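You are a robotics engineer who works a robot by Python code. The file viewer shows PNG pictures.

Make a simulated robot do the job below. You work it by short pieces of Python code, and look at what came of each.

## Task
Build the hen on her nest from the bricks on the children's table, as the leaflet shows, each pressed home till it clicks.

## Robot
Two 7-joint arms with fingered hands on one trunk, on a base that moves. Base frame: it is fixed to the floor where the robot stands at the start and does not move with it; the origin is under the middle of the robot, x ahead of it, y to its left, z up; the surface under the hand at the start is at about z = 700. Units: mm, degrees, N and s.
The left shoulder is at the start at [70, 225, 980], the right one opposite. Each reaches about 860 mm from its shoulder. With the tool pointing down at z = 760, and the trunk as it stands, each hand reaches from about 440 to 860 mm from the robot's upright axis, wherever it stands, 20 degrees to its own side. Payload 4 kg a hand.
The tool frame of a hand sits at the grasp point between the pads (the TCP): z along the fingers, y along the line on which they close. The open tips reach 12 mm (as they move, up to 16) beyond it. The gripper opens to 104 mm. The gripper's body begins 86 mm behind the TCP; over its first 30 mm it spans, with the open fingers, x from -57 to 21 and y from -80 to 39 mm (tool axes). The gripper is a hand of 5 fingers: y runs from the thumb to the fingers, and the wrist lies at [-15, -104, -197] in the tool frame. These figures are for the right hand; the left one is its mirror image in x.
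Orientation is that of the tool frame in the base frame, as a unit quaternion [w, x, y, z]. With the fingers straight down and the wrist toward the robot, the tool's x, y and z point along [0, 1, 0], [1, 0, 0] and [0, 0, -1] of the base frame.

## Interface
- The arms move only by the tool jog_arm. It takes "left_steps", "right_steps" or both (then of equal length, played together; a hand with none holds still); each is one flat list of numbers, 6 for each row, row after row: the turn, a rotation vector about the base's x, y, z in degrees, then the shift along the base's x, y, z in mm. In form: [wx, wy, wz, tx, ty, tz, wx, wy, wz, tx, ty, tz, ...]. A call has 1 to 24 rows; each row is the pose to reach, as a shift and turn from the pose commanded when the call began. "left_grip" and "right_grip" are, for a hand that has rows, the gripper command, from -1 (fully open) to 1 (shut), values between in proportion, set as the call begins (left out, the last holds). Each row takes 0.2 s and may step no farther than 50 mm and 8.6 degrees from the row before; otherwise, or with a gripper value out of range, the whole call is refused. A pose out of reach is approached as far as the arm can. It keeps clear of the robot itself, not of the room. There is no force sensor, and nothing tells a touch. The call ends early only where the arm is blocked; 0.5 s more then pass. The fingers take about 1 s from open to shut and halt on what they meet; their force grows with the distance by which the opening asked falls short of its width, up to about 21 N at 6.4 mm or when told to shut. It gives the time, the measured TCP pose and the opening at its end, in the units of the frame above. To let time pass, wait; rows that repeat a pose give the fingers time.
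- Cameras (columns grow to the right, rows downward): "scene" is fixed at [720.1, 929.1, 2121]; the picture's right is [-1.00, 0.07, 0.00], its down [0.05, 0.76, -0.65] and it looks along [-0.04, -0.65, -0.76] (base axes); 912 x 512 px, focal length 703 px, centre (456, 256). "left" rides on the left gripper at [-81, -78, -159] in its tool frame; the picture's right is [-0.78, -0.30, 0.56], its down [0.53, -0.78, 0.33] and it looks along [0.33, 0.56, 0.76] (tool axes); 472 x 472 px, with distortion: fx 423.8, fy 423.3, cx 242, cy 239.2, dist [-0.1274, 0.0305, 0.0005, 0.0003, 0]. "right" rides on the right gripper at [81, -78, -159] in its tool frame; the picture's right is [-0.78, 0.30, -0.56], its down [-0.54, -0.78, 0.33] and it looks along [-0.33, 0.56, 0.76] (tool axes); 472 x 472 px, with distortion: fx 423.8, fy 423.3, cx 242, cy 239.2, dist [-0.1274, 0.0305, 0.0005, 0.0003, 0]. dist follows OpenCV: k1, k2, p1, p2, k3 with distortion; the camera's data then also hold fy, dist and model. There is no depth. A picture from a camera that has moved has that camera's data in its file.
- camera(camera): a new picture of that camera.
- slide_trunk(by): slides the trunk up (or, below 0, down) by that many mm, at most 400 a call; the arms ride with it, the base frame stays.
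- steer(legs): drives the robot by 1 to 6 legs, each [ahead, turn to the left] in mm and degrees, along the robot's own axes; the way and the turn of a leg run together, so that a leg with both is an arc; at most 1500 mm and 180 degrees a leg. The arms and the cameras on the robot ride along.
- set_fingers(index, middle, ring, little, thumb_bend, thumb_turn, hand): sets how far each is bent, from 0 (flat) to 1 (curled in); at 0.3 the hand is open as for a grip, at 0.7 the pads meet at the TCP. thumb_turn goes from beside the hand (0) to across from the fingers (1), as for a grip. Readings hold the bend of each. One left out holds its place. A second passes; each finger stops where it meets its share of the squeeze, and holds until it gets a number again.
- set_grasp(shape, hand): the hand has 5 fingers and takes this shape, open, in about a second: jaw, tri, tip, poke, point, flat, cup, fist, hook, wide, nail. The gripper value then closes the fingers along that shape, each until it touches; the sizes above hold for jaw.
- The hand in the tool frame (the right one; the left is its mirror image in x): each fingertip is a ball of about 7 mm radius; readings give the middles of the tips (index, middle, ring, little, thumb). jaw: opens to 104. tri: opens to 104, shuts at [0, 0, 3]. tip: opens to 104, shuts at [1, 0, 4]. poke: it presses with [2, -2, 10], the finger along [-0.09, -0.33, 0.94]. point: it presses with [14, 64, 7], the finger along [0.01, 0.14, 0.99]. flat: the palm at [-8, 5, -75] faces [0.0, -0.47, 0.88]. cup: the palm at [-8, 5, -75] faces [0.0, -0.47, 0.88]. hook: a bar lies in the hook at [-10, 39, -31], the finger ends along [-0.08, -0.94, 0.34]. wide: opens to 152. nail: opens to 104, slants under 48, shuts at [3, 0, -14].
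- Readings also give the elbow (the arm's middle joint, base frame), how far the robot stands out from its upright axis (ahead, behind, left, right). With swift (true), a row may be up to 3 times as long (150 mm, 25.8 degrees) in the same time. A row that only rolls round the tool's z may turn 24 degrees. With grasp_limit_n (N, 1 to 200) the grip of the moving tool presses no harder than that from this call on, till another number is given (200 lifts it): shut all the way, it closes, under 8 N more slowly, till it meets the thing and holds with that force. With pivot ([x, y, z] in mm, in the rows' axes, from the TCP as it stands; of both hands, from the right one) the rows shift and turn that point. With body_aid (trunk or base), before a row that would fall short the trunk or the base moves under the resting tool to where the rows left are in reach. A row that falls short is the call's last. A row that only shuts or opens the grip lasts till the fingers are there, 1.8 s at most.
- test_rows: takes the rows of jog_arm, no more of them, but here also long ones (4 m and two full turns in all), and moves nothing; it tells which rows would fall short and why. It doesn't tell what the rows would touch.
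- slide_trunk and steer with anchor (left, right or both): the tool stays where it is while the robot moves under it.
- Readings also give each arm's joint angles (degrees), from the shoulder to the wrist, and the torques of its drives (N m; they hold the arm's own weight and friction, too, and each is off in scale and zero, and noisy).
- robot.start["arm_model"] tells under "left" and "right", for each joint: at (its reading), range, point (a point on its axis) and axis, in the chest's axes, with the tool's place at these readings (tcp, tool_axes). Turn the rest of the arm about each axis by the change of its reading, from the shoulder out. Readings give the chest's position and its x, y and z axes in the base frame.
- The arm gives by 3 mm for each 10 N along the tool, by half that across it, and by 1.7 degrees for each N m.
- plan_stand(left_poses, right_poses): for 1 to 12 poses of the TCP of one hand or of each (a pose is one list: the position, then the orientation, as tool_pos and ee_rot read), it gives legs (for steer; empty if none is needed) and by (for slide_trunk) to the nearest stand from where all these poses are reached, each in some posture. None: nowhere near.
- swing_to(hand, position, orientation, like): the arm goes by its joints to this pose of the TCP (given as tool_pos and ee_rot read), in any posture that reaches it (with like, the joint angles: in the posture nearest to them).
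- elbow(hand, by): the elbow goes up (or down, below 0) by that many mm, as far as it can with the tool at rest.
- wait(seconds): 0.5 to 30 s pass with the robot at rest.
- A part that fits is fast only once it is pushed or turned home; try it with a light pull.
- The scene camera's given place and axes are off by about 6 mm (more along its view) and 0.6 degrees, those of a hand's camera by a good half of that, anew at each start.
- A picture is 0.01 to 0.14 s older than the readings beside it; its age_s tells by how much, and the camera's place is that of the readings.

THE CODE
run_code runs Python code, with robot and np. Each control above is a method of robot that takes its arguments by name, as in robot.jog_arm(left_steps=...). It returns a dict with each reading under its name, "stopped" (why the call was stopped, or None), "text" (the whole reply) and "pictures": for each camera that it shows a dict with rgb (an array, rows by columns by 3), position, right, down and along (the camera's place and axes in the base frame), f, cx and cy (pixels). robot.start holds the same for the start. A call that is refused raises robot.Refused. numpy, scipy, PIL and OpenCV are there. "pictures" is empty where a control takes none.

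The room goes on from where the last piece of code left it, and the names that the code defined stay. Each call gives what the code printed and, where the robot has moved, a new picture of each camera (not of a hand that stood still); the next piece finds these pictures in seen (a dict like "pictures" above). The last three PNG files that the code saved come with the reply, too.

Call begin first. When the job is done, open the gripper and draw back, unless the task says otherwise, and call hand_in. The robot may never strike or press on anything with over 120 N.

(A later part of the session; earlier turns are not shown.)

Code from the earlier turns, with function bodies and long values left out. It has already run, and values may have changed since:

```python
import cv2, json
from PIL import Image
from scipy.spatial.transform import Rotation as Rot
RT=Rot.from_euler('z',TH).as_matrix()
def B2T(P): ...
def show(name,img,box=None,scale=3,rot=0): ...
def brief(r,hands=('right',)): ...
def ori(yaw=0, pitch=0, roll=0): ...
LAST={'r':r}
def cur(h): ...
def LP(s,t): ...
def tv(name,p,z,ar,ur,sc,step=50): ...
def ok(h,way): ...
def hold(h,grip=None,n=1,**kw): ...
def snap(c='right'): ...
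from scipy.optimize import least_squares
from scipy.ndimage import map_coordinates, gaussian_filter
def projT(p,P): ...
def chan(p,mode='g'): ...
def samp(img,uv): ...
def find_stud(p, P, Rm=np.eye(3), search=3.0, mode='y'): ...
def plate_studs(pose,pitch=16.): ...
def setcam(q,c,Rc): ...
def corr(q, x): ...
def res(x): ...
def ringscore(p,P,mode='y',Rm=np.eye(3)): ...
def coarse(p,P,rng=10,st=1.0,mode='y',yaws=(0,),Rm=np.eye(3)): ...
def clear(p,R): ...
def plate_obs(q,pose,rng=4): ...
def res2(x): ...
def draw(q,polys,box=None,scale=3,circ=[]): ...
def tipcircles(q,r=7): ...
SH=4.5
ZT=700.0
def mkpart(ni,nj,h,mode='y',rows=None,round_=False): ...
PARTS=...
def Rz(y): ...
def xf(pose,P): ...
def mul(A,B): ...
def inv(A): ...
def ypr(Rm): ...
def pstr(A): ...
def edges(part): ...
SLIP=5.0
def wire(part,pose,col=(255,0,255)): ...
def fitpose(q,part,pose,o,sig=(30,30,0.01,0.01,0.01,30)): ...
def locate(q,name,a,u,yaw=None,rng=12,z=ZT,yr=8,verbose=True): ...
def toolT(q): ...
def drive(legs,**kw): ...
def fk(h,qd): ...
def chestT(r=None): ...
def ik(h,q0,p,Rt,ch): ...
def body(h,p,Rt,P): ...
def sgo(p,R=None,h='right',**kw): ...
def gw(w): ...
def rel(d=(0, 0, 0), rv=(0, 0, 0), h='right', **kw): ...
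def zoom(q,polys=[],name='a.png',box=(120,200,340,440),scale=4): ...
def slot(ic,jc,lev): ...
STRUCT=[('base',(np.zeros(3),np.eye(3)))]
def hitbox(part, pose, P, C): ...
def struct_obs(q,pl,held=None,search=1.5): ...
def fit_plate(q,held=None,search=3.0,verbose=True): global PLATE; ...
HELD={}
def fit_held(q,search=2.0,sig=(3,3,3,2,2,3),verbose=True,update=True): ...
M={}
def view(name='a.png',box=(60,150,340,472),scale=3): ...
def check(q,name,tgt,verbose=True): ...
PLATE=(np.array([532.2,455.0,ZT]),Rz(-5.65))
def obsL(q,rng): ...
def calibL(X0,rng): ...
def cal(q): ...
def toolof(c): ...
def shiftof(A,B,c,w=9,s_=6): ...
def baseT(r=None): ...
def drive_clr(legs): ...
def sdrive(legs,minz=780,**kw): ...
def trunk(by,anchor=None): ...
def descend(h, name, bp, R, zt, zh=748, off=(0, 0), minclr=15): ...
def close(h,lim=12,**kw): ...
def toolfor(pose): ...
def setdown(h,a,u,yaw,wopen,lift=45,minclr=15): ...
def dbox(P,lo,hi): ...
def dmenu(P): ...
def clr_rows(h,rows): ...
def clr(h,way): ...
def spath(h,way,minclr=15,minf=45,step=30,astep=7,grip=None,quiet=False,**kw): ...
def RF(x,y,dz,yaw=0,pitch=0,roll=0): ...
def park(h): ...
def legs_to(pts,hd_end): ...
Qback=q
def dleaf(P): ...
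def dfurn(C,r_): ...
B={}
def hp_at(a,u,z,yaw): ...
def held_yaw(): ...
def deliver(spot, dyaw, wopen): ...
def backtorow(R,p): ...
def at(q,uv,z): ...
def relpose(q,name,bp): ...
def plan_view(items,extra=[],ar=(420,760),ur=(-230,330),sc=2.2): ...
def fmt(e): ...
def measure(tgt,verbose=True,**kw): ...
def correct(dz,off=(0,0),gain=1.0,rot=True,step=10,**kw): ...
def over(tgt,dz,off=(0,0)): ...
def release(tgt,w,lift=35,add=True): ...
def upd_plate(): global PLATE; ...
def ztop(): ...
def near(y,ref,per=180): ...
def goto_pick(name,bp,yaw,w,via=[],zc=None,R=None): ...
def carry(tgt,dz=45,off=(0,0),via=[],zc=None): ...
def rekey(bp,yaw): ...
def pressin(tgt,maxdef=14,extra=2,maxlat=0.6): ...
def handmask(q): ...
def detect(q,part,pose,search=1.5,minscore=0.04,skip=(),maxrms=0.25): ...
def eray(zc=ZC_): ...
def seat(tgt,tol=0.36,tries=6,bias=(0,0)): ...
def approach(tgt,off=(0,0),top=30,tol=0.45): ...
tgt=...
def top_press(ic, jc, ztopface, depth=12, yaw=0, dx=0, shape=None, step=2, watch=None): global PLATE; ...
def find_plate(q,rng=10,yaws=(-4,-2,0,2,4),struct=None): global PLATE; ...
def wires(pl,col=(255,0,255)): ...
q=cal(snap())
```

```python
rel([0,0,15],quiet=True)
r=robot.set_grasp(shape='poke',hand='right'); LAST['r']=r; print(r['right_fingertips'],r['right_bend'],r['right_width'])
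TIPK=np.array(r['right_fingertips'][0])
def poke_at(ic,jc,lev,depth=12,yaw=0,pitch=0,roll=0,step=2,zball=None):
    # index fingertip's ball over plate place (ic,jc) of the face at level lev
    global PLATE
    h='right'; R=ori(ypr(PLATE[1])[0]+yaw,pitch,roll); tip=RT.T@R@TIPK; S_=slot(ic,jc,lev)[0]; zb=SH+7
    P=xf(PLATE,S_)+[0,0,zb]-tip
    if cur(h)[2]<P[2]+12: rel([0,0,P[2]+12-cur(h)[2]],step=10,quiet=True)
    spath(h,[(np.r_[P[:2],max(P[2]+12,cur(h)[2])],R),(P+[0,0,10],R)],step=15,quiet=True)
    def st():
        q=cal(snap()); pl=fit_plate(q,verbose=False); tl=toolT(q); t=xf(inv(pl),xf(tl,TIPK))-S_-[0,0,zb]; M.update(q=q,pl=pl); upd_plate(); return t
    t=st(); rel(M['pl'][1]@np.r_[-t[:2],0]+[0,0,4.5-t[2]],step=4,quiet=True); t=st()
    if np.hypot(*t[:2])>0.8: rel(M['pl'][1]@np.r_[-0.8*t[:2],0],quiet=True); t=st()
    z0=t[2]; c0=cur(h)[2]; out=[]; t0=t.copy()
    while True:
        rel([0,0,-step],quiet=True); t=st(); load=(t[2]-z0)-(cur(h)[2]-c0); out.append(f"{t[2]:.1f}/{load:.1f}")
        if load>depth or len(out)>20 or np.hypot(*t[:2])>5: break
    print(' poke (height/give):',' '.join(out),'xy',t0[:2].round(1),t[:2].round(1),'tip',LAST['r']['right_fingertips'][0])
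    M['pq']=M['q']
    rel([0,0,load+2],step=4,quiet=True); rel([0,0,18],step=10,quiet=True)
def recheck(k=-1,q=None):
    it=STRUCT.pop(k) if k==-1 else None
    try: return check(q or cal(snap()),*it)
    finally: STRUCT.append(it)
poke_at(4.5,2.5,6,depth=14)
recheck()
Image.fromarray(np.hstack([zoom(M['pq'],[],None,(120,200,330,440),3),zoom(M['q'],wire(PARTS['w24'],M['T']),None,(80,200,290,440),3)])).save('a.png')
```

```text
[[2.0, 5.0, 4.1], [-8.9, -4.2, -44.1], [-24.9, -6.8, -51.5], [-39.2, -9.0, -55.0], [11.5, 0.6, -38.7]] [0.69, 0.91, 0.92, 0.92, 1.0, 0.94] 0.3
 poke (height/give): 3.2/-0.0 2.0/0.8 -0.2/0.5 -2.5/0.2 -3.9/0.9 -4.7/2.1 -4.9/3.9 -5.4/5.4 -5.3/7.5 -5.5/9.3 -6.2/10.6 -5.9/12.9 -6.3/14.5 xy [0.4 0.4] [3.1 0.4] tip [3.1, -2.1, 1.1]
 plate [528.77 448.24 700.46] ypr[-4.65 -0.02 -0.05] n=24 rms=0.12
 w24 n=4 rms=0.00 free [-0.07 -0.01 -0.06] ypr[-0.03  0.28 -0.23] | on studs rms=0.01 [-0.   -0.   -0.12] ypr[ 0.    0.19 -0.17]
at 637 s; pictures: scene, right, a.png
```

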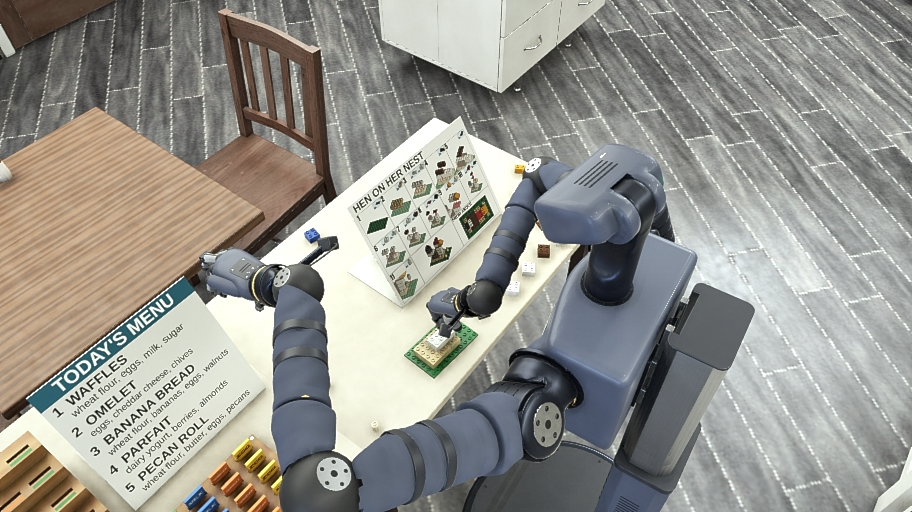

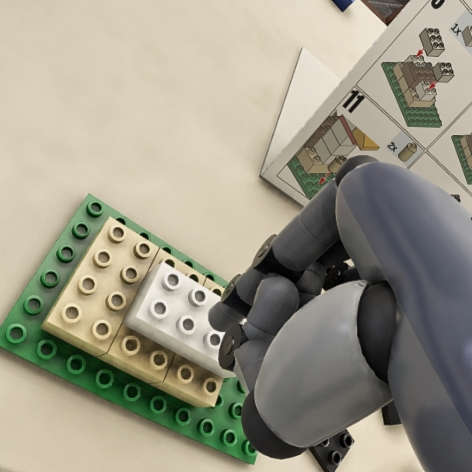

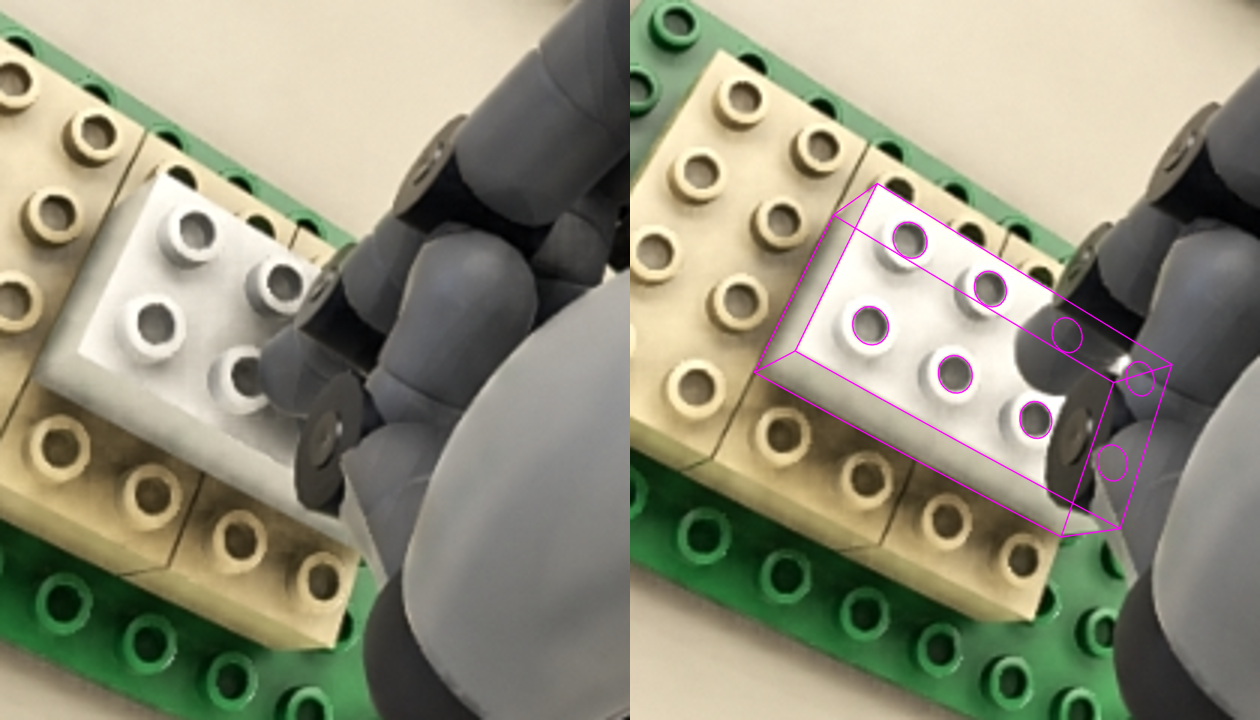

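```python
def shape(s): 
    r=robot.set_grasp(shape=s,hand='right'); LAST['r']=r; return r
rel([0,0,25],step=12,quiet=True); shape('tri')
q=cal(snap()); find_plate(q,rng=3,yaws=(0,)); recheck(q=q); upd_plate()
bp=rekey(B['w22b'],near(ypr(B['w22b'][1])[0],0,90)); Y=ypr(bp[1])[0]
bp=goto_pick('w22',bp,Y,54)
bp=descend('right','w22',bp,ori(ypr(bp[1])[0]),717.5); close('right',15)
tgt=slot(1.5,2.5,3)
carry(tgt,45,(0,2))
okk=approach(tgt,(0,2)); print(okk)
```

```text
plate [527.65 448.15 700.52] ypr[-4.63  0.11 -0.07] n=34 rms=0.11
 plate [527.63 448.19 700.61] ypr[-4.62  0.1   0.01] n=26 rms=0.12
 w24 n=8 rms=0.04 free [ 0.1  -0.06 -0.11] ypr[-0.03 -0.16 -0.31] | on studs rms=0.04 [ 0.01  0.   -0.01] ypr[-0.02 -0.04 -0.26]
w22 [481.92 209.   700.  ] ypr[30.92 -0.   -0.  ] n=4/4 rms=0.07 sc=0.50
w22 [482.32 209.75 700.  ] ypr[30.87 -0.   -0.  ] n=4/4 rms=0.07 sc=0.50
w22 [482.32 210.86 700.  ] ypr[30.84  0.    0.  ] n=4/4 rms=0.02 sc=0.56
 last correction [-0.63 -0.28 -3.63]
w22 [481.72 209.42 700.  ] ypr[31.08 -0.   -0.  ] n=4/4 rms=0.10 sc=0.50
 tool-brick [-0.89  0.17 19.03]
 held n=[0, 1, 3] rms=0.02 moved in hand [-1.96 -1.28  1.48] [-1.62 -0.27  0.53]
 width 25.0 brick [479.86 208.01 701.28] ypr[31.61  0.62 -1.53] tips [[7.8, 19.6, 3.9], [-7.7, 19.4, 3.7], [-0.2, -21.6, 3.1]]
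 xy(-3.33,0.76) dz=43.57 ypr[ 0.6 -0.2  0.7] n=3 defl[-3.5 -1.1 -0.4] slip[ 0.2 -0.1  0.2] plate[-0.4  0. ]-4.6
 xy(0.03,3.42) dz=30.64 ypr[-0.8  0.6  0.4] n=3 defl[-2.7 -0.9 -1.5] slip[ 0.9 -0.4 -1.1] plate[-0.1 -0.1]-4.5
 xy(0.59,1.53) dz=30.52 ypr[-0.3  0.1 -0. ] n=3 defl[-1.6 -2.  -0. ] slip[-0.   0.   0.1] plate[ 0.4 -0.5]-4.7
 xy(0.12,4.18) dz=10.57 ypr[-0.3  0.2  0.1] n=3 defl[-1.5  0.4 -1.6] slip[-0.   0.1  0.2] plate[ 0.3 -0.3]-4.6
 xy(0.45,0.18) dz=6.59 ypr[-1.8 -0.1  0.1] n=3 defl[-1.6  0.3 -1.1] slip[0.  0.3 0.8] plate[ 0.1 -0.1]-4.7
 xy(1.01,-0.13) dz=5.61 ypr[-0.4 -1.   0.3] n=3 defl[-0.7 -0.6 -0.8] slip[-0.3  0.1  0. ] plate[ 0.4 -0.9]-4.7
 xy(0.22,-0.59) dz=6.16 ypr[ 0.3 -0.1  0.3] n=3 defl[-1.3 -0.1 -1.2] slip[-0.6  0.2  0.5] plate[-0.  -0.3]-4.8
 xy(-0.99,0.19) dz=6.90 ypr[ 0.9  0.6 -0.4] n=3 defl[-1.8 -0.2 -0.6] slip[ 0.1 -0.6 -0.8] plate[-0.1 -0.9]-4.6
 xy(-0.57,0.52) dz=5.84 ypr[ 0.4  0.2 -0.5] n=3 defl[-2.3  0.7 -1.1] slip[-0.1 -0.   0. ] plate[-0.5 -0.6]-4.6
 xy(0.28,0.27) dz=4.15 ypr[ 0.5 -0.1 -0.5] n=3 defl[-1.1  0.4 -0.4] slip[ 0.   0.  -0.1] plate[ 0.1 -0.6]-4.6
 xy(-0.18,-0.11) dz=3.44 ypr[ 0.1  0.  -0.5] n=3 defl[-0.   0.5 -0.4] slip[-0.  -0.1 -0. ] plate[ 1.6 -0.2]-4.6
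 xy(-0.28,-0.00) dz=3.42 ypr[ 0.1  0.2 -0.6] n=3 defl[0.  0.5 0.5] slip[ 0.  -0.1 -0.3] plate[ 1.6 -0.2]-4.6
  contact error [-0.22 -0.06] 0.1
True
at 660 s; pictures: scene, right
```

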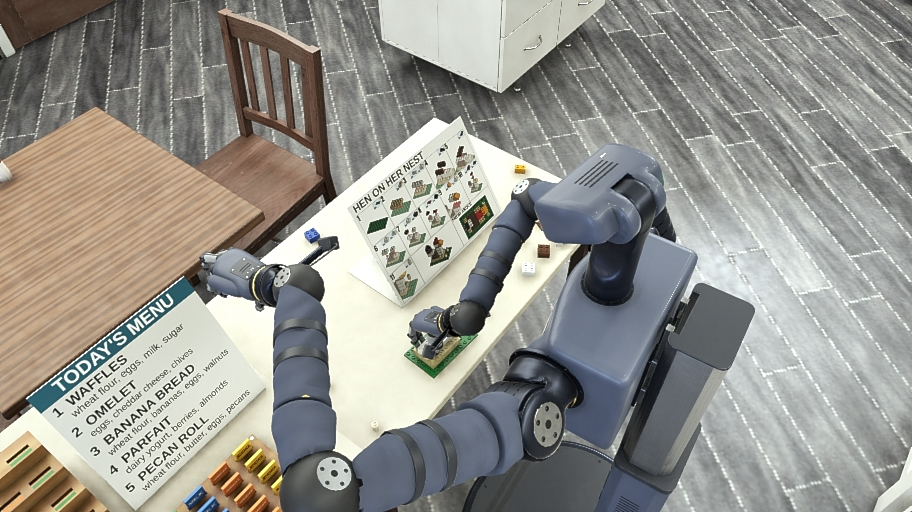

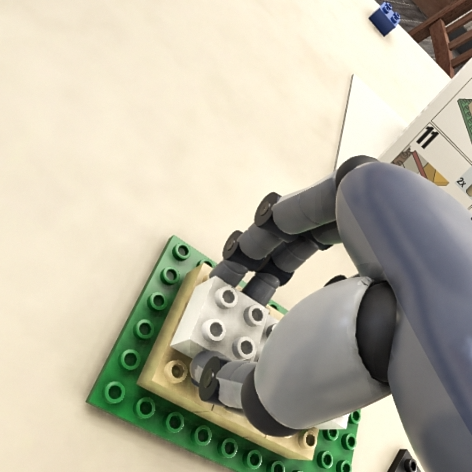

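```python
q=M['q']; im=q['rgb'].copy(); cs,_=cv2.findContours(handmask(q),cv2.RETR_LIST,cv2.CHAIN_APPROX_NONE); cv2.drawContours(im,cs,-1,(255,0,255),1); show('a.png',im,box=(160,240,340,420),scale=4)
for X in xf(M['hp'],PARTS['w22']['studs']): print({k:np.round(v,2) for k,v in find_stud(q,X,M['hp'][1],1.0).items()})
e=pressin(tgt,maxdef=11)
release(tgt,50,lift=45); upd_plate()
```

```text
{'uv': array([215.71, 328.97]), 'score': np.float64(0.39), 'r': np.float64(2.94), 'rms': np.float64(0.06), 'shift': array([ 0., -0.])}
{'uv': array([228.12, 296.23]), 'score': np.float64(0.4), 'r': np.float64(2.91), 'rms': np.float64(0.08), 'shift': array([0., 0.])}
{'uv': array([246.16, 346.99]), 'score': np.float64(0.43), 'r': np.float64(2.94), 'rms': np.float64(0.07), 'shift': array([-0.07,  0.02])}
{'uv': array([256.9 , 314.28]), 'score': np.float64(0.44), 'r': np.float64(2.92), 'rms': np.float64(0.05), 'shift': array([-0., -0.])}
 xy(0.13,-0.45) dz=2.24 ypr[ 0.1  0.4 -1.2] n=4 defl[-0.7  0.6  2.3] slip[-0.6  0.5  0.3] plate[ 1.  -0.2]-4.6
 xy(-0.10,-0.04) dz=2.50 ypr[ 0.2  0.2 -0.8] n=4 defl[-0.8  0.4  4.4] slip[ 0.4 -0.2 -0.7] plate[ 1.  -0.4]-4.6
 xy(-0.05,-0.11) dz=-0.23 ypr[ 0.2  0.  -0.5] n=4 defl[-1.9  1.4  3.5] slip[0.1 0.1 0.1] plate[-0.2  0.6]-4.7
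 xy(-0.22,0.05) dz=-0.03 ypr[ 0.4  0.2 -0.2] n=4 defl[-2.   1.4  5.2] slip[ 0.2 -0.1 -0.4] plate[-0.2  0.6]-4.7
 xy(0.05,-0.23) dz=-0.35 ypr[ 0.2  0.  -0.6] n=4 defl[-0.8  0.8  6.4] slip[-0.4  0.2  0. ] plate[ 0.9 -0.1]-4.7
 plate [528.77 448.38 701.18] ypr[-4.6   0.04 -0.04] n=14 rms=0.09
 w22 n=4 rms=0.01 free [ 0.01 -0.   -0.12] ypr[ 0.34 -0.02 -0.19] | on studs rms=0.03 [-0.01 -0.01 -0.1 ] ypr[ 0.2   0.03 -0.23]
at 667 s; pictures: scene, right, a.png
```

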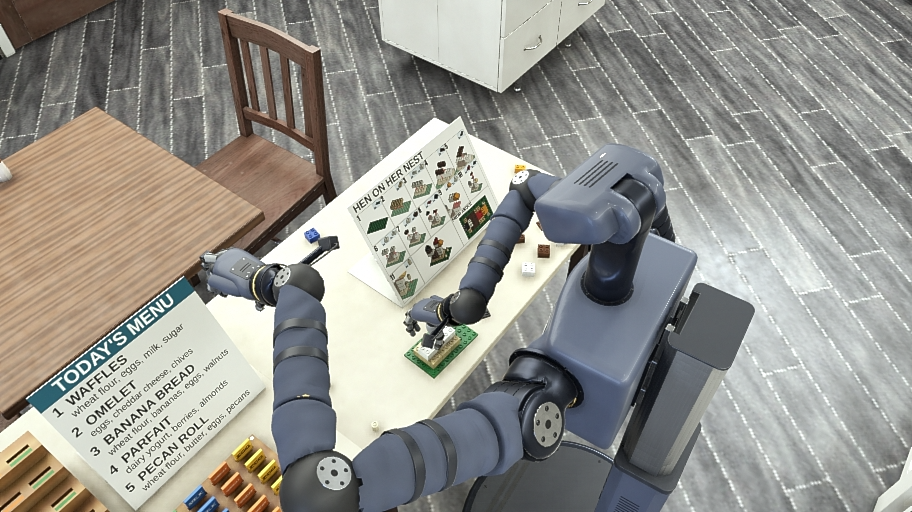

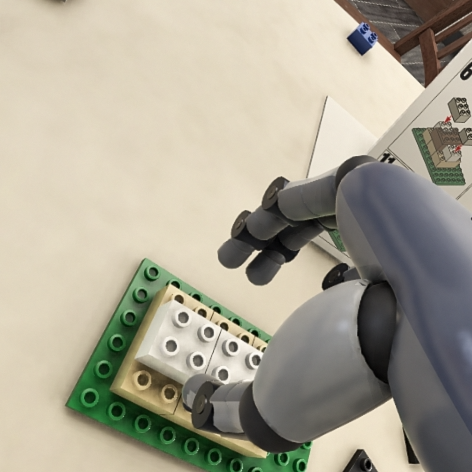

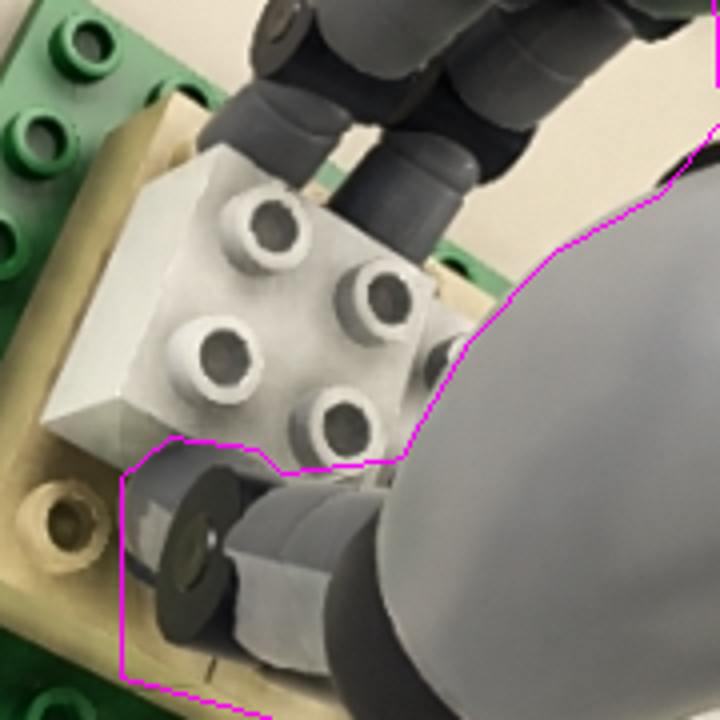

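```python
def handmask(q):
    if '_mask' in q: return q['_mask']
    m=np.zeros((472,472),np.uint8)
    if q.get('hand')=='right' and 'tips' in q:
        p,Rt=toolof(q); tips=[projT(q,p+B2T(Rt@q['tips'][k]))[0] for k in range(5)]; tx,ty=tips[4]
        nail=q['tips'][4][2]<-5
        dx=14 if nail else 0
        cv2.fillPoly(m,[np.array([(252+dx,400),(255+dx,375),(263+dx,350),(278+dx,325),(299+dx,303),(325,288),(340,270),(335,180),(360,155),(472,200),(472,472),(250,472)],np.int32)],1)
        if nail: cv2.circle(m,(int(tx),int(ty)),19,1,-1); cv2.rectangle(m,(int(tx-19),int(ty)),(270,472),1,-1); cv2.circle(m,(int(tips[0][0]),int(tips[0][1])),15,1,-1); cv2.fillPoly(m,[np.array([(278,303),(290,288),(295,240),(340,240),(340,290),(292,323),(279,320)],np.int32)],1)
        else: cv2.fillPoly(m,[np.array([(tx-19,ty-9),(tx-8,ty-18),(tx+12,ty-15),(tx+19,ty-7),(262,ty-8),(262,ty+60),(tx-19,ty+40)],np.int32)],1)
    q['_mask']=m; return m
spath('right',[([520,450,830],ori(0)),([540,330,850],ori(0))],quiet=True)
sdrive([[0,22]],minz=800); brief(LAST['r'],('left','right'))
spath('right',[([690,600,810],ori(35))],quiet=True)
q=cal(snap()); bp=locate(q,'w22',755,675,rng=14)
B['egg1']=locate(q,'egg',671,689,rng=14)
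```

```text
{'leaf': 112, 'lowest_over_table': 840, 'over_counter': 1152, 'legs': 144, 'end': (111, 498, 26.3)}
stop None base T [106.73 500.8 ] hd 26.7
t=670.7 stop=None base=[406.4, 311.5, -13.8] chestz=1180.9
 left: T[ 522.   997.5 1182.8] ypr=[26.5 25.3 -0.1] w=84.0 q=[-36.3, 122.0, 50.2, 116.2, 60.0, -51.6, 70.7]
 right: T[571.  506.7 849.3] ypr=[22.5  0.1  0.1] w=50.0 q=[72.8, 59.6, -103.0, 135.8, 25.4, -76.5, 93.0]
w22 [755.01 676.09 700.  ] ypr[91.83  0.    0.  ] n=4/4 rms=0.04 sc=0.51
egg [671.99 688.77 700.  ] ypr[-0. -0.  0.] n=1/1 rms=0.00 sc=0.50
at 673 s; pictures: scene, right, left
```

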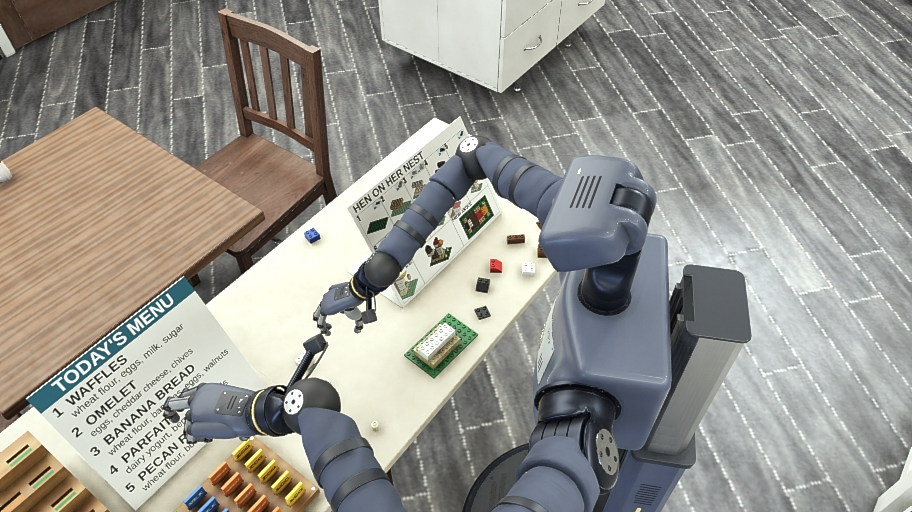

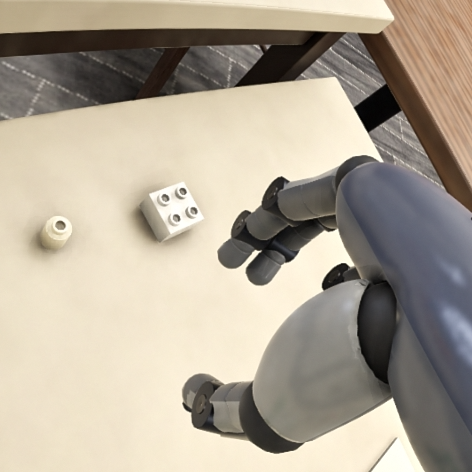

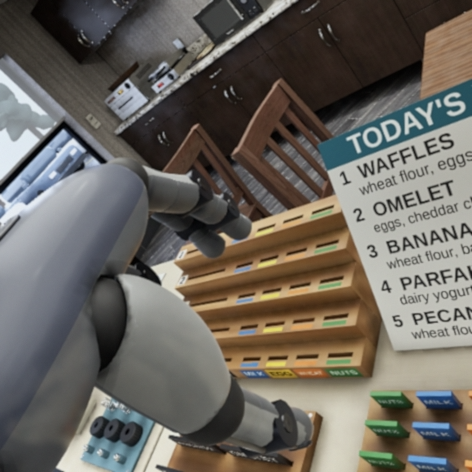

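```python
bp=rekey(bp,1.8)
bp=goto_pick('w22',bp,1.8,54)
bp=descend('right','w22',bp,ori(ypr(bp[1])[0]),717); close('right',15)
rel([0,0,40],step=10,quiet=True)
spath('right',[([700,620,830],ori(10)),([600,500,860],ori(20))],quiet=True)
L=[[0,-26.7]]; print(drive_clr(L))
sdrive(L,minz=800)
spath('right',[([560,230,830],ori(0))],quiet=True)
B['w22d']=setdown('right',482,208,5,52,lift=60)
```

```text
w22 [755.23 675.93 700.  ] ypr[2.01 0.   0.  ] n=4/4 rms=0.03 sc=0.57
w22 [755.21 676.35 700.  ] ypr[2.01 0.   0.  ] n=4/4 rms=0.05 sc=0.60
w22 [755.58 675.83 700.  ] ypr[ 1.94 -0.   -0.  ] n=4/4 rms=0.08 sc=0.58
 last correction [-0.2   0.11 -3.63]
w22 [755.72 676.82 700.  ] ypr[ 1.97  0.   -0.  ] n=4/4 rms=0.06 sc=0.63
 tool-brick [ 0.28  0.28 16.88]
 held n=[0, 1, 2, 3] rms=0.03 moved in hand [-1.57 -0.8   0.88] [-1.63  0.71  0.87]
 width 27.0 brick [753.94 676.29 700.79] ypr[ 2.91  0.81 -1.5 ] tips [[9.0, 19.5, 3.7], [-9.0, 18.8, 3.2], [0.4, -23.6, 2.9]]
{'leaf': 92, 'lowest_over_table': 850, 'over_counter': 1151, 'legs': 146, 'end': (107, 501, -0.1)}
{'leaf': 92, 'lowest_over_table': 850, 'over_counter': 1151, 'legs': 146, 'end': (107, 501, -0.1)}
stop None base T [108.66 498.38] hd 0.3
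 held n=[0, 1, 2, 3] rms=0.05 moved in hand [-0.22 -0.15 -0.48] [ 0.26  0.36 -0.76]
 before [481.24 209.19 707.4 ] ypr[4.3  0.31 0.45]
w22 [483.19 207.81 700.  ] ypr[ 4.03 -0.   -0.  ] n=4/4 rms=0.08 sc=0.48
at 693 s; pictures: scene, right, left
```

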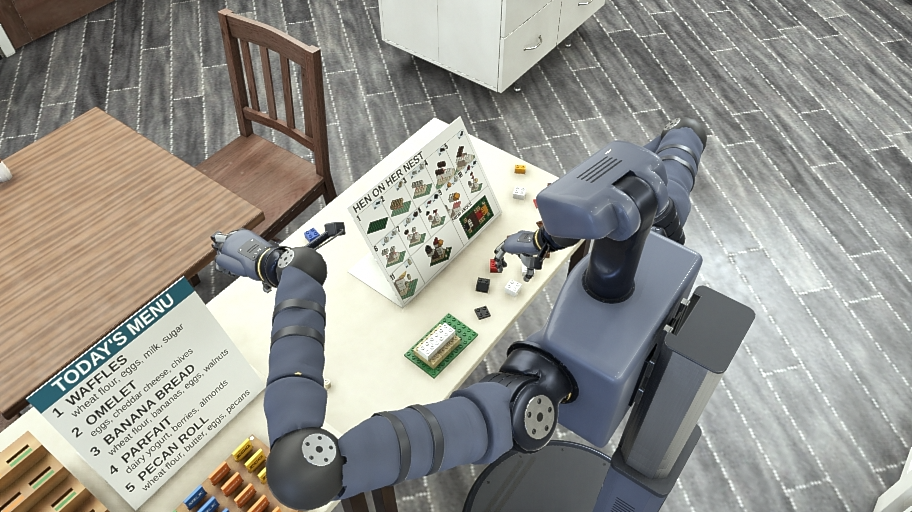

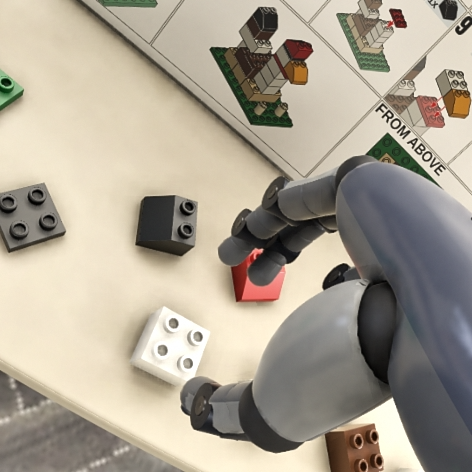

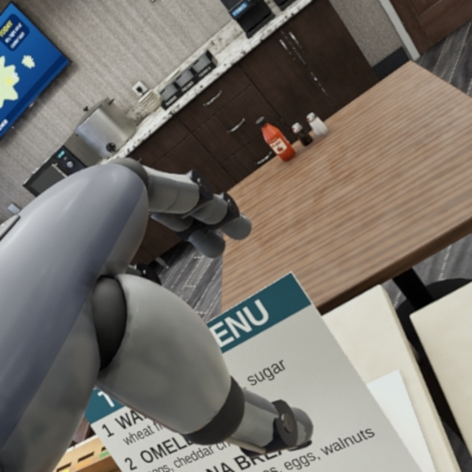

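```python
q=M['q']=cal(snap())
B['kpl']=locate(q,'kpl',*at(q,(25,213),711),rng=8); B['kslope']=locate(q,'kslope',*at(q,(168,222),720),rng=10)
zoom(q,wire(PARTS['kpl'],B['kpl'])+wire(PARTS['kslope'],B['kslope']),box=(0,160,220,280),scale=4)
spath('right',[([520,160,880],ori(0))],quiet=True)
sdrive([[0,30],[-150,0],[0,-60],[175,0],[0,30]],minz=800); brief(LAST['r'],('left','right'))
```

```text
no studs found (np.float64(0.3955148328774697), array([3., 0., 0.]), np.float64(148.0))
kslope [556.83 252.09 700.  ] ypr[155.99   0.     0.  ] n=1/2 rms=0.00 sc=0.37
{'leaf': 69, 'lowest_over_table': 870, 'over_counter': 1152, 'legs': 146, 'end': (131, 336, 0.4)}
stop None base T [127.55 334.61] hd -1.3
t=702.7 stop=None base=[314.3, 171.6, -41.8] chestz=1184.3
 left: T[ 722.4  586.1 1183.3] ypr=[-0.9 25.4 -0.2] w=84.0 q=[-36.3, 122.1, 49.8, 116.3, 59.5, -51.4, 71.1]
 right: T[529.7 -14.5 882. ] ypr=[-1.1 -0.2  0.2] w=51.8 q=[71.5, 89.8, -95.7, 133.7, 38.4, -50.9, 63.6]
at 703 s; pictures: scene, right, left, a.png
```

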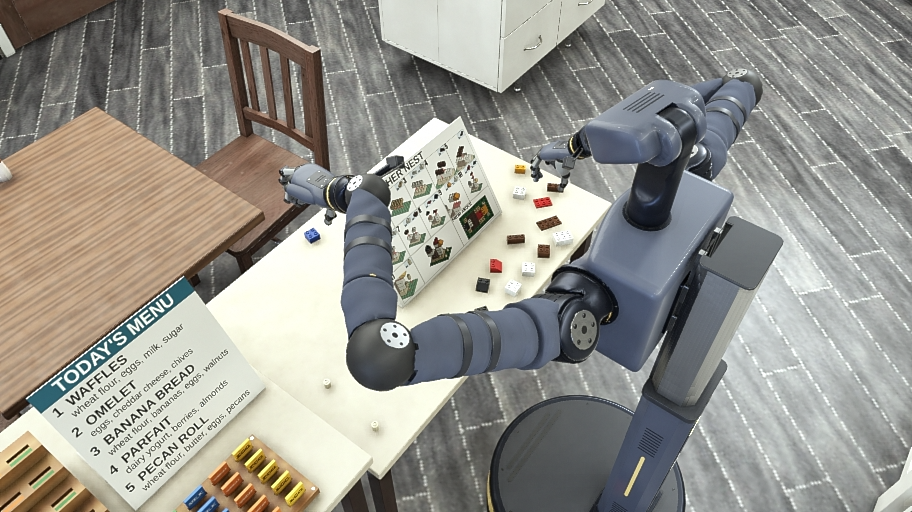

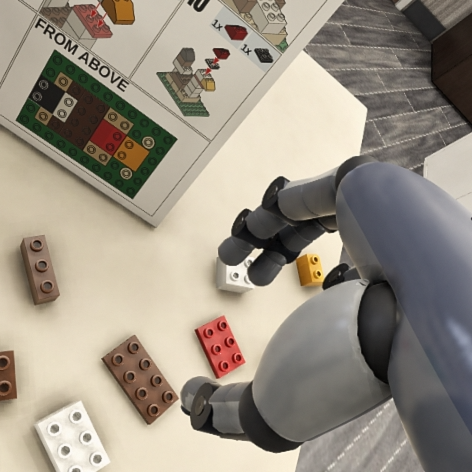

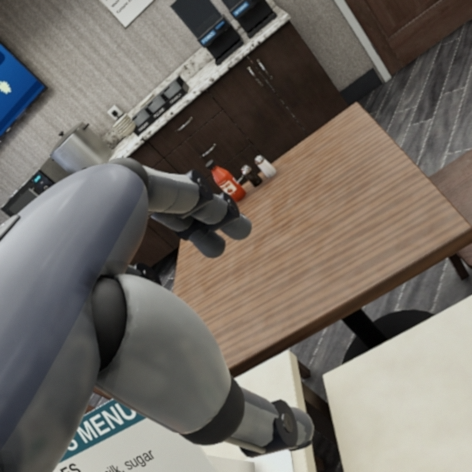

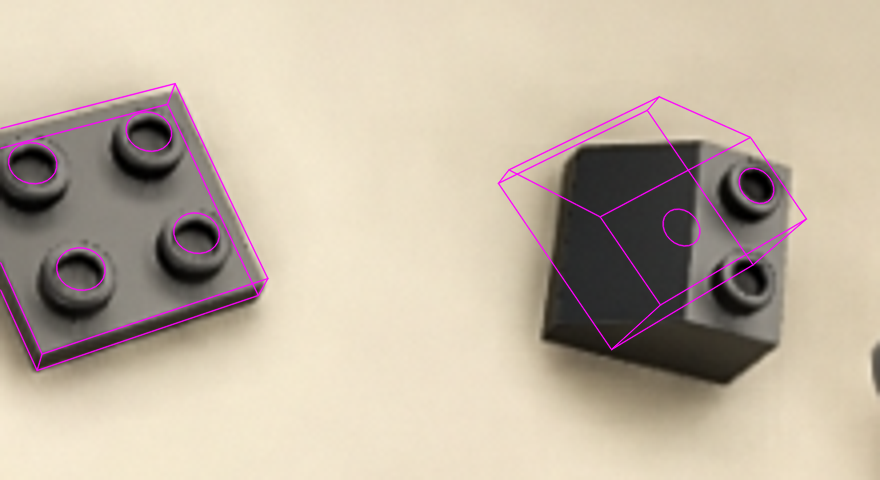

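```python
def solid(part):
    x=part['nj']*8-0.1;y=part['ni']*8-0.1;h=part['h']
    if part['rows'] is None: prof=[(y,0),(y,h),(-y,h),(-y,0)]
    else:
        sg=1 if part['rows']==[0] else -1
        prof=[(sg*y,0),(sg*y,h),(0,h),(-sg*y,SLIP),(-sg*y,0)]
    prof=np.array(prof,float); n=len(prof); cen=prof.mean(0); N=[]
    for k in range(n):
        d=prof[(k+1)%n]-prof[k]; v=np.array([d[1],-d[0]]); v/=np.linalg.norm(v)
        if v@(prof[k]-cen)<0: v=-v
        N.append(np.r_[0,v])
    E=[]
    for k in range(n):
        E.append((np.r_[-x,prof[k]],np.r_[x,prof[k]],N[k-1],N[k]))
        for sx in(-1,1): E.append((np.r_[sx*x,prof[k]],np.r_[sx*x,prof[(k+1)%n]],N[k],np.array([sx,0,0.])))
    return E
def colimg(q):
    if '_col' not in q: q['_col']=[gaussian_filter(np.sqrt(q['rgb'][...,c].astype(float)+4),0.5) for c in range(3)]
    return q['_col']
def edge_obs(q,part,pose,rng=3.0,ming=0.25):
    C=xf(inv(pose),B2T(q['position'])); P=[];D=[]
    for A,B_,n1,n2 in solid(part):
        v=C-(A+B_)/2; v/=np.linalg.norm(v); f1,f2=n1@v,n2@v
        if max(f1,f2)<0.03: continue
        L=np.linalg.norm(B_-A)
        if L<8: continue
        thin=min(abs(f1),abs(f2))<0.10
        if thin: continue
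        for t in np.arange(2,L-1.9,1.5): P.append(A+(B_-A)*t/L); D.append((B_-A)/L)
    P=np.array(P);D=np.array(D); uv=projT(q,xf(pose,P)); tg=projT(q,xf(pose,P+D*0.5))-uv; tg/=np.linalg.norm(tg,axis=1)[:,None]; nr=np.c_[-tg[:,1],tg[:,0]]
    keep=((uv>6)&(uv<465)).all(1); m=cv2.dilate(handmask(q),np.ones((7,7),np.uint8)); iu=np.clip(np.round(uv).astype(int),0,471); keep&=m[iu[:,1],iu[:,0]]==0
    for s_ in part['studs']:   # own studs hide the edges behind them
        for z in (0,-2.2,-4.5):
            c=projT(q,xf(pose,s_+[0,0,z]))[0]; rp=423.8*5.4/np.linalg.norm(C-s_); keep&=np.linalg.norm(uv-c,axis=1)>rp
    ts=np.arange(-rng-1,rng+1.01,0.25); U=uv[:,None]+nr[:,None]*ts[None,:,None]; G=0
    for ch in colimg(q):
        pr=sum(samp(ch,(U+tg[:,None]*k).reshape(-1,2)) for k in(-1,0,1)).reshape(len(P),-1)/3
        G=G+np.gradient(pr,0.25,axis=1)**2
    G=np.sqrt(G); out=[]
    for i in np.where(keep)[0]:
        g=G[i]; w=g*np.exp(-0.5*(ts/(rng*1.0))**2); k=4+w[4:-4].argmax()
        while 4<k<len(ts)-5 and max(g[k-1],g[k+1])>g[k]: k+=1 if g[k+1]>g[k-1] else -1
        if g[k]<ming or k<=4 or k>=len(ts)-5: continue
        ww=np.clip(g[k-4:k+5]-0.5*g[k],0,None); t=(ww@ts[k-4:k+5])/ww.sum()
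        out.append((P[i],uv[i]+nr[i]*t,nr[i],min(1,g[k]/1.0)))
    return out
def fitpose_e(q,part,prior,start,o,eo,sig):
    sig=np.array(sig,float); mk=lambda x:(prior[0]+x[:3],Rot.from_rotvec(np.radians(x[3:])).as_matrix()@prior[1])
    x0=np.r_[start[0]-prior[0],np.degrees(Rot.from_matrix(start[1]@prior[1].T).as_rotvec())]
    L=part['studs'][[k for k,_ in o]].reshape(-1,3); UV=np.array([u for _,u in o]).reshape(-1,2)
    EP,EU,EN,EW=[np.array([e[k] for e in eo]) for k in range(4)] if eo else (np.zeros((0,3)),np.zeros((0,2)),np.zeros((0,2)),np.zeros(0))
    def f(x):
        ps=mk(x); uv=projT(q,xf(ps,np.vstack([L,EP])))
        return np.r_[((uv[:len(L)]-UV)/0.15).ravel(),((uv[len(L):]-EU)*EN).sum(1)*EW/0.5,x/sig]
    s_=least_squares(f,x0,loss='cauchy',f_scale=1.5,x_scale=np.minimum(sig,1))
    re=s_.fun[2*len(L):-6]*0.5/np.maximum(EW,1e-6)
    return mk(s_.x),(float(np.median(np.abs(re))) if len(re) else 0,int((np.abs(re)<0.8).sum()),len(re))
def refine(q,name,prior,sig,start=None,rngs=(5,3,2),search=2.0,verbose=False):
    part=PARTS[name]; ps=start or prior
    for n,rg in enumerate(rngs):
        o=detect(q,part,ps,search=search if n==0 else 1.0); eo=edge_obs(q,part,ps,rg) if not part['round'] else []
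        if o or eo: ps,st=fitpose_e(q,part,prior,ps,o,eo,sig)
        else: st=(0,0,0)
    if verbose: print(' ',name,pstr(ps),f'studs={len(o)} edges={st[1]}/{st[2]} med={st[0]:.2f}')
    M['eo']=eo; M['st']=(len(o),)+st; return ps
def dots(im,eo,box,scale):
    for e in eo:
        p=(e[1]+0.5-box[:2])*scale; cv2.circle(im,(int(p[0]),int(p[1])),1,(0,255,0),-1)
    return im
TAB=(30,30,0.01,0.01,0.01,30)
ims=[]
b=refine(q,'kpl',B['kpl'],TAB,verbose=True); B['kpl']=b; e1=M['eo']
s1,s2=at(q,(187,207),723.7),at(q,(186,230),723.7); yw=np.degrees(np.arctan2(*(s2-s1)[::-1])); c=np.r_[(s1+s2)/2,700]-Rz(yw)@[0,8,0]
b=refine(q,'kslope',(c,Rz(yw)),TAB,verbose=True); B['kslope']=b
bx=np.array((0,160,220,280)); ims.append(dots(zoom(q,wire(PARTS['kpl'],B['kpl'])+wire(PARTS['kslope'],B['kslope']),None,tuple(bx),4),e1+M['eo'],bx,4))
q2=cal(snap()); B['b13a']=locate(q2,'b13',*at(q2,(41,266),723.7),rng=6); refine(q2,'b13',B['b13a'],TAB,verbose=True); e1=M['eo']
refine(q2,'b13',B['b13a'],(3,3,3,3,3,3),verbose=True)
for k,n in (('bpl','bpl'),('rpl','rpl'),('w23','w23')): B[k]=refine(q2,n,B[k],TAB,verbose=True); e1=e1+M['eo']
bx=np.array((0,220,220,440)); ims.append(dots(zoom(q2,wire(PARTS['b13'],B['b13a']),None,tuple(bx),4),e1,bx,4))
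Image.fromarray(np.vstack(ims)).save('a.png')
```

```text
kpl [504.37 313.15 700.  ] ypr[146.78  -0.     0.  ] studs=0 edges=71/72 med=0.11
  kslope [550.81 245.9  700.  ] ypr[-157.3   -0.     0. ] studs=2 edges=118/132 med=0.20
b13 [567.12  66.07 700.  ] ypr[132.16   0.    -0.  ] n=1/3 rms=0.00 sc=0.44
  b13 [567.29  65.82 700.  ] ypr[132.62  -0.     0.  ] studs=1 edges=138/146 med=0.26
  b13 [567.95  65.81 696.96] ypr[132.52  -0.9    1.5 ] studs=1 edges=142/147 med=0.13
  bpl [529.36 -43.28 700.  ] ypr[60.82 -0.    0.  ] studs=8 edges=105/107 med=0.24
  rpl [ 585.12 -100.73  700.  ] ypr[-40.49   0.     0.  ] studs=6 edges=95/95 med=0.28
  w23 [467.53 -12.13 700.  ] ypr[141.2   0.   -0. ] studs=5 edges=72/72 med=0.07
at 703 s; pictures: a.png
```

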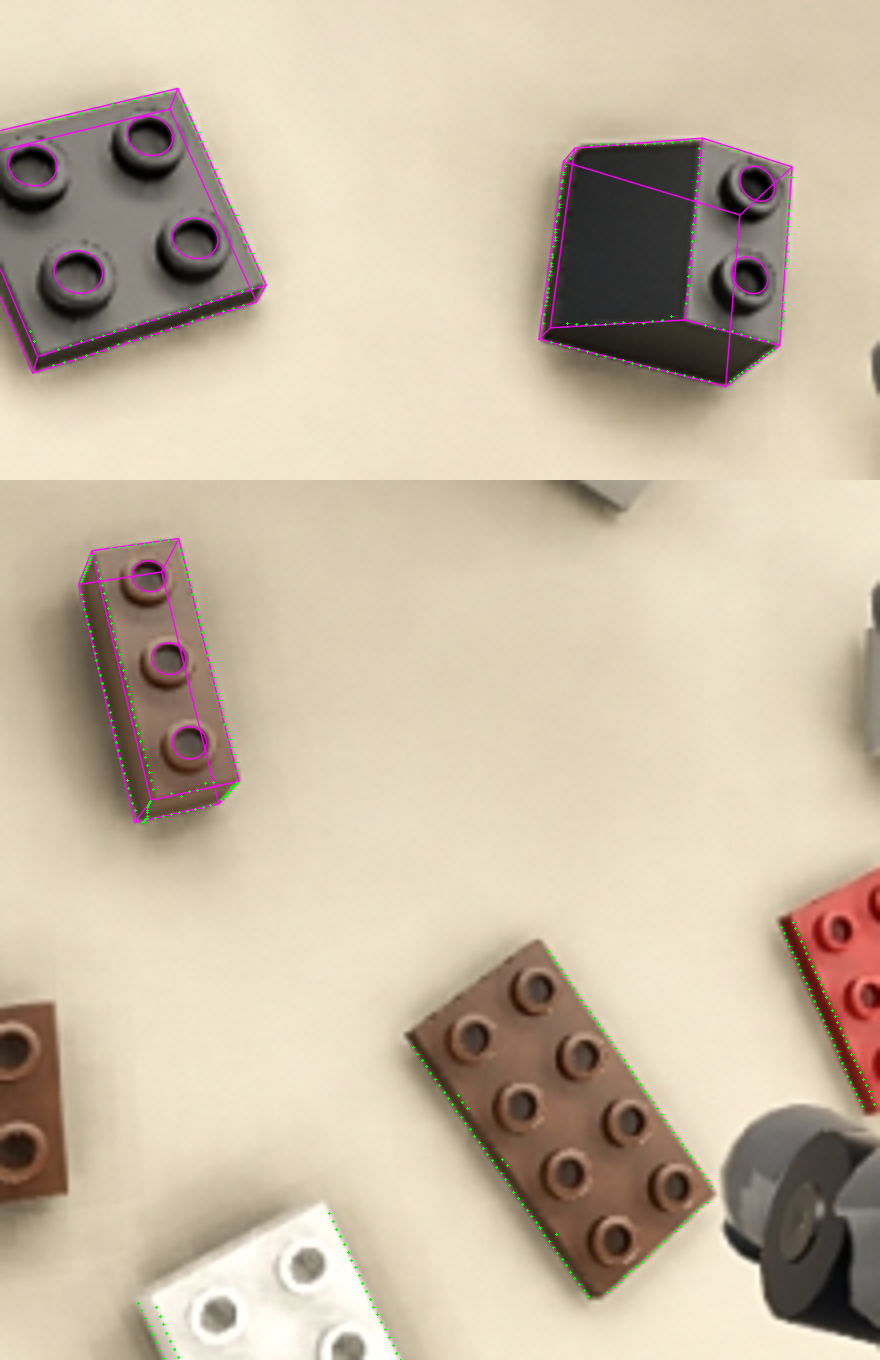

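```python
def colimg(q):
    if q.get('_gam')!=GAM:
        q['_col']=[gaussian_filter(16*((q['rgb'][...,c].astype(float)+4)/259)**GAM/ (GAM*2)**0.5,0.5) for c in range(3)]; q['_gam']=GAM
    return q['_col']
for GAM in (0.5,1.0,1.5,2.2):
    out=[]
    for qq,k,n in ((q2,'b13a','b13'),(q2,'bpl','bpl'),(q2,'rpl','rpl'),(q,'kslope','kslope'),(q,'kpl','kpl'),(Qback,'tanx','tan'),(Qback,'b13x','b13'),(Qback,'b22x','b22')):
        if k=='tanx': b0=(np.array([909.6,32,700]),Rz(69.57))
        elif k=='b13x': b0=(np.array([914.5,136.6,700]),Rz(81.3))
        elif k=='b22x': b0=(np.array([996,96.7,700]),Rz(63.8))
        else: b0=B[k]
        part=PARTS[n]; ps=b0
        for rg in (3,2,2): ps,st=fitpose_e(qq,part,b0,ps,[],edge_obs(qq,part,ps,rg),(30,30,30,0.1,0.1,10))
        out.append(f"{ps[0][2]-700:.1f}({st[0]:.2f})")
    print(GAM,out)
```

```text
0.5 ['-3.2(0.15)', '-4.4(0.05)', '-6.7(0.14)', '-1.6(0.15)', '-2.3(0.06)', '-9.8(0.10)', '-11.2(0.04)', '-7.4(0.07)']
1.0 ['-2.9(0.16)', '-3.7(0.05)', '-5.4(0.07)', '-1.1(0.14)', '-2.2(0.09)', '-0.2(0.06)', '-8.1(0.03)', '-5.5(0.04)']
1.5 ['-2.1(0.24)', '-2.9(0.05)', '-4.3(0.04)', '-0.6(0.15)', '-2.0(0.12)', '-0.1(0.07)', '-5.2(0.06)', '-3.9(0.06)']
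2.2 ['-1.8(0.25)', '-1.8(0.05)', '-3.2(0.07)', '-0.0(0.14)', '-1.8(0.18)', '-0.4(0.08)', '-2.1(0.10)', '-2.0(0.11)']
at 703 s; pictures: none, as the robot has not moved
```

```python
GAM=1.8
USE_E={'b13','bpl','b22','kslope','rpl','oslope','kpl','rslope'}
_fit_held0=fit_held
def fit_held(q,search=2.0,sig=(3,3,3,2,2,3),verbose=True,update=True):
    n=HELD['name']
    if n not in USE_E: return _fit_held0(q,search,sig,verbose,update)
    tl=toolT(q); p0=mul(tl,HELD['pose']); ps=refine(q,n,p0,sig,rngs=(7,4,2,2) if search>2.5 else (3,2),search=search)
    if verbose: print(f" held studs={M['st'][0]} edges={M['st'][2]}/{M['st'][3]} med={M['st'][1]:.2f} moved in hand",np.round(ps[0]-p0[0],2),np.round(np.degrees(Rot.from_matrix(ps[1]@p0[1].T).as_rotvec()),2))
    if update: HELD['pose']=mul(inv(tl),ps)
    return ps
_locate0=locate
def locate(q,name,a,u,yaw=None,rng=12,z=ZT,yr=8,verbose=True):
    if name not in USE_E: return _locate0(q,name,a,u,yaw,rng,z,yr,verbose)
    b=(np.array([a,u,z],float),Rz(yaw)) if (yaw is not None and rng<=7) else _locate0(q,name,a,u,yaw,rng,z,yr,False)
    return refine(q,name,b,TAB,rngs=(7,4,2),search=3,verbose=verbose)
def hview(name='a.png',box=(130,210,330,440),scale=3.5,slotwire=False):
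    bx=np.array(box); w=wire(PARTS[HELD['name']],M['hp'])+(wire(PARTS[HELD['name']],M['T'],(0,255,255))[:1] if slotwire else [])
    im=dots(zoom(M['q'],w,None,box,scale),M.get('eo',[]) if HELD['name'] in USE_E else [],bx,scale)
    if name: Image.fromarray(im).save(name)
    return im
shape('tip')
Y=42.6; bp=rekey(B['b13a'],Y-90)
bp=goto_pick('b13',bp,Y,66)
bp=descend('right','b13',bp,ori(ypr(bp[1])[0]+90),717.5,off=(1.3,0)); close('right',12); hview();
```

```text
b13 [566.95  64.69 700.  ] ypr[-47.56  -0.     0.  ] studs=2 edges=136/140 med=0.27
  b13 [567.58  65.62 700.  ] ypr[-47.61  -0.     0.  ] studs=2 edges=137/141 med=0.29
  b13 [566.72  65.9  700.  ] ypr[-47.35  -0.     0.  ] studs=3 edges=130/132 med=0.25
 last correction [ 0.34  0.31 -3.93]
  b13 [566.86  66.13 700.  ] ypr[-47.48  -0.     0.  ] studs=3 edges=113/124 med=0.31
 tool-brick [ 1.81  0.9  16.24]
 held studs=3 edges=97/99 med=0.12 moved in hand [ 0.31 -0.84 -1.1 ] [ 0.34 -1.02  0.86]
 width 41.4 brick [567.21  65.24 698.9 ] ypr[-46.63  -0.45   0.98] tips [[0.3, 27.0, 3.7], [-8.1, -2.9, -51.9], [0.5, -31.3, 3.1]]
at 711 s; pictures: scene, right, a.png
```

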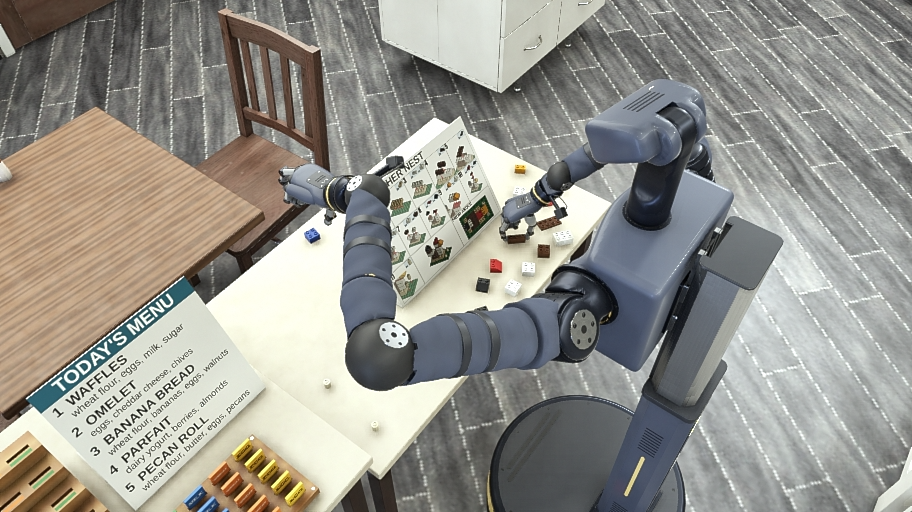

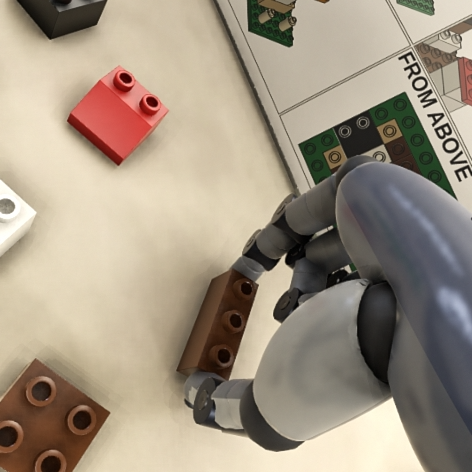

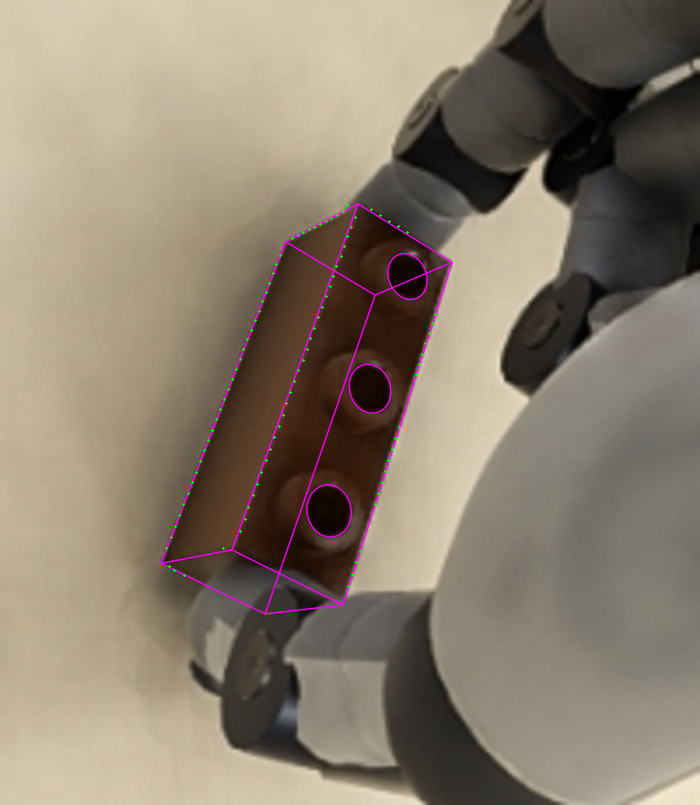

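```python
_edge_obs0=edge_obs
def edge_obs(q,part,pose,rng=3.0,ming=0.25):
    eo=_edge_obs0(q,part,pose,rng,ming)
    if not eo or np.linalg.norm(pose[0][:2]-PLATE[0][:2])>110: return eo
    P=xf(pose,np.array([e[0] for e in eo])); C=B2T(q['position']); d=C-P; P=P+d/np.linalg.norm(d,axis=1)[:,None]*4; hid=np.zeros(len(P),bool)
    for n,lp in STRUCT:
        ps=mul(PLATE,lp)
        if np.linalg.norm(ps[0]-pose[0])<5: continue
        hid|=hitbox(PARTS[n],ps,P,C)
    return [e for e,h_ in zip(eo,hid) if not h_]
tgt=slot(3,4,3)
carry(tgt,45,(2,0),via=[([540,250,790],ori(60))]); brief(LAST['r'])
e=measure(tgt); upd_plate()
correct(28,(2,0)); e=measure(tgt); hview(box=(60,170,330,470),scale=3,slotwire=True);
```

```text
t=716.5 stop=None base=[314.3, 171.6, -41.8] chestz=1182.9
 right: T[556.7 473.1 788.8] ypr=[84.5 -0.5  0.3] w=41.2 q=[73.0, 7.4, -104.3, 86.4, 75.7, -36.7, -3.1]
 xy(3.18,1.39) dz=43.81 ypr[-0.3 -0.   0.4] n=3 defl[-0.1  0.9  0.5] slip[-0.4  0.4  0.7] plate[-0.9 -0.2]-4.4
 xy(3.24,0.57) dz=27.28 ypr[-0.1  0.1  0. ] n=3 defl[ 1.3  0.8 -1. ] slip[0.  0.1 0. ] plate[-0.2 -0.8]-4.5
at 717 s; pictures: scene, right, a.png
```

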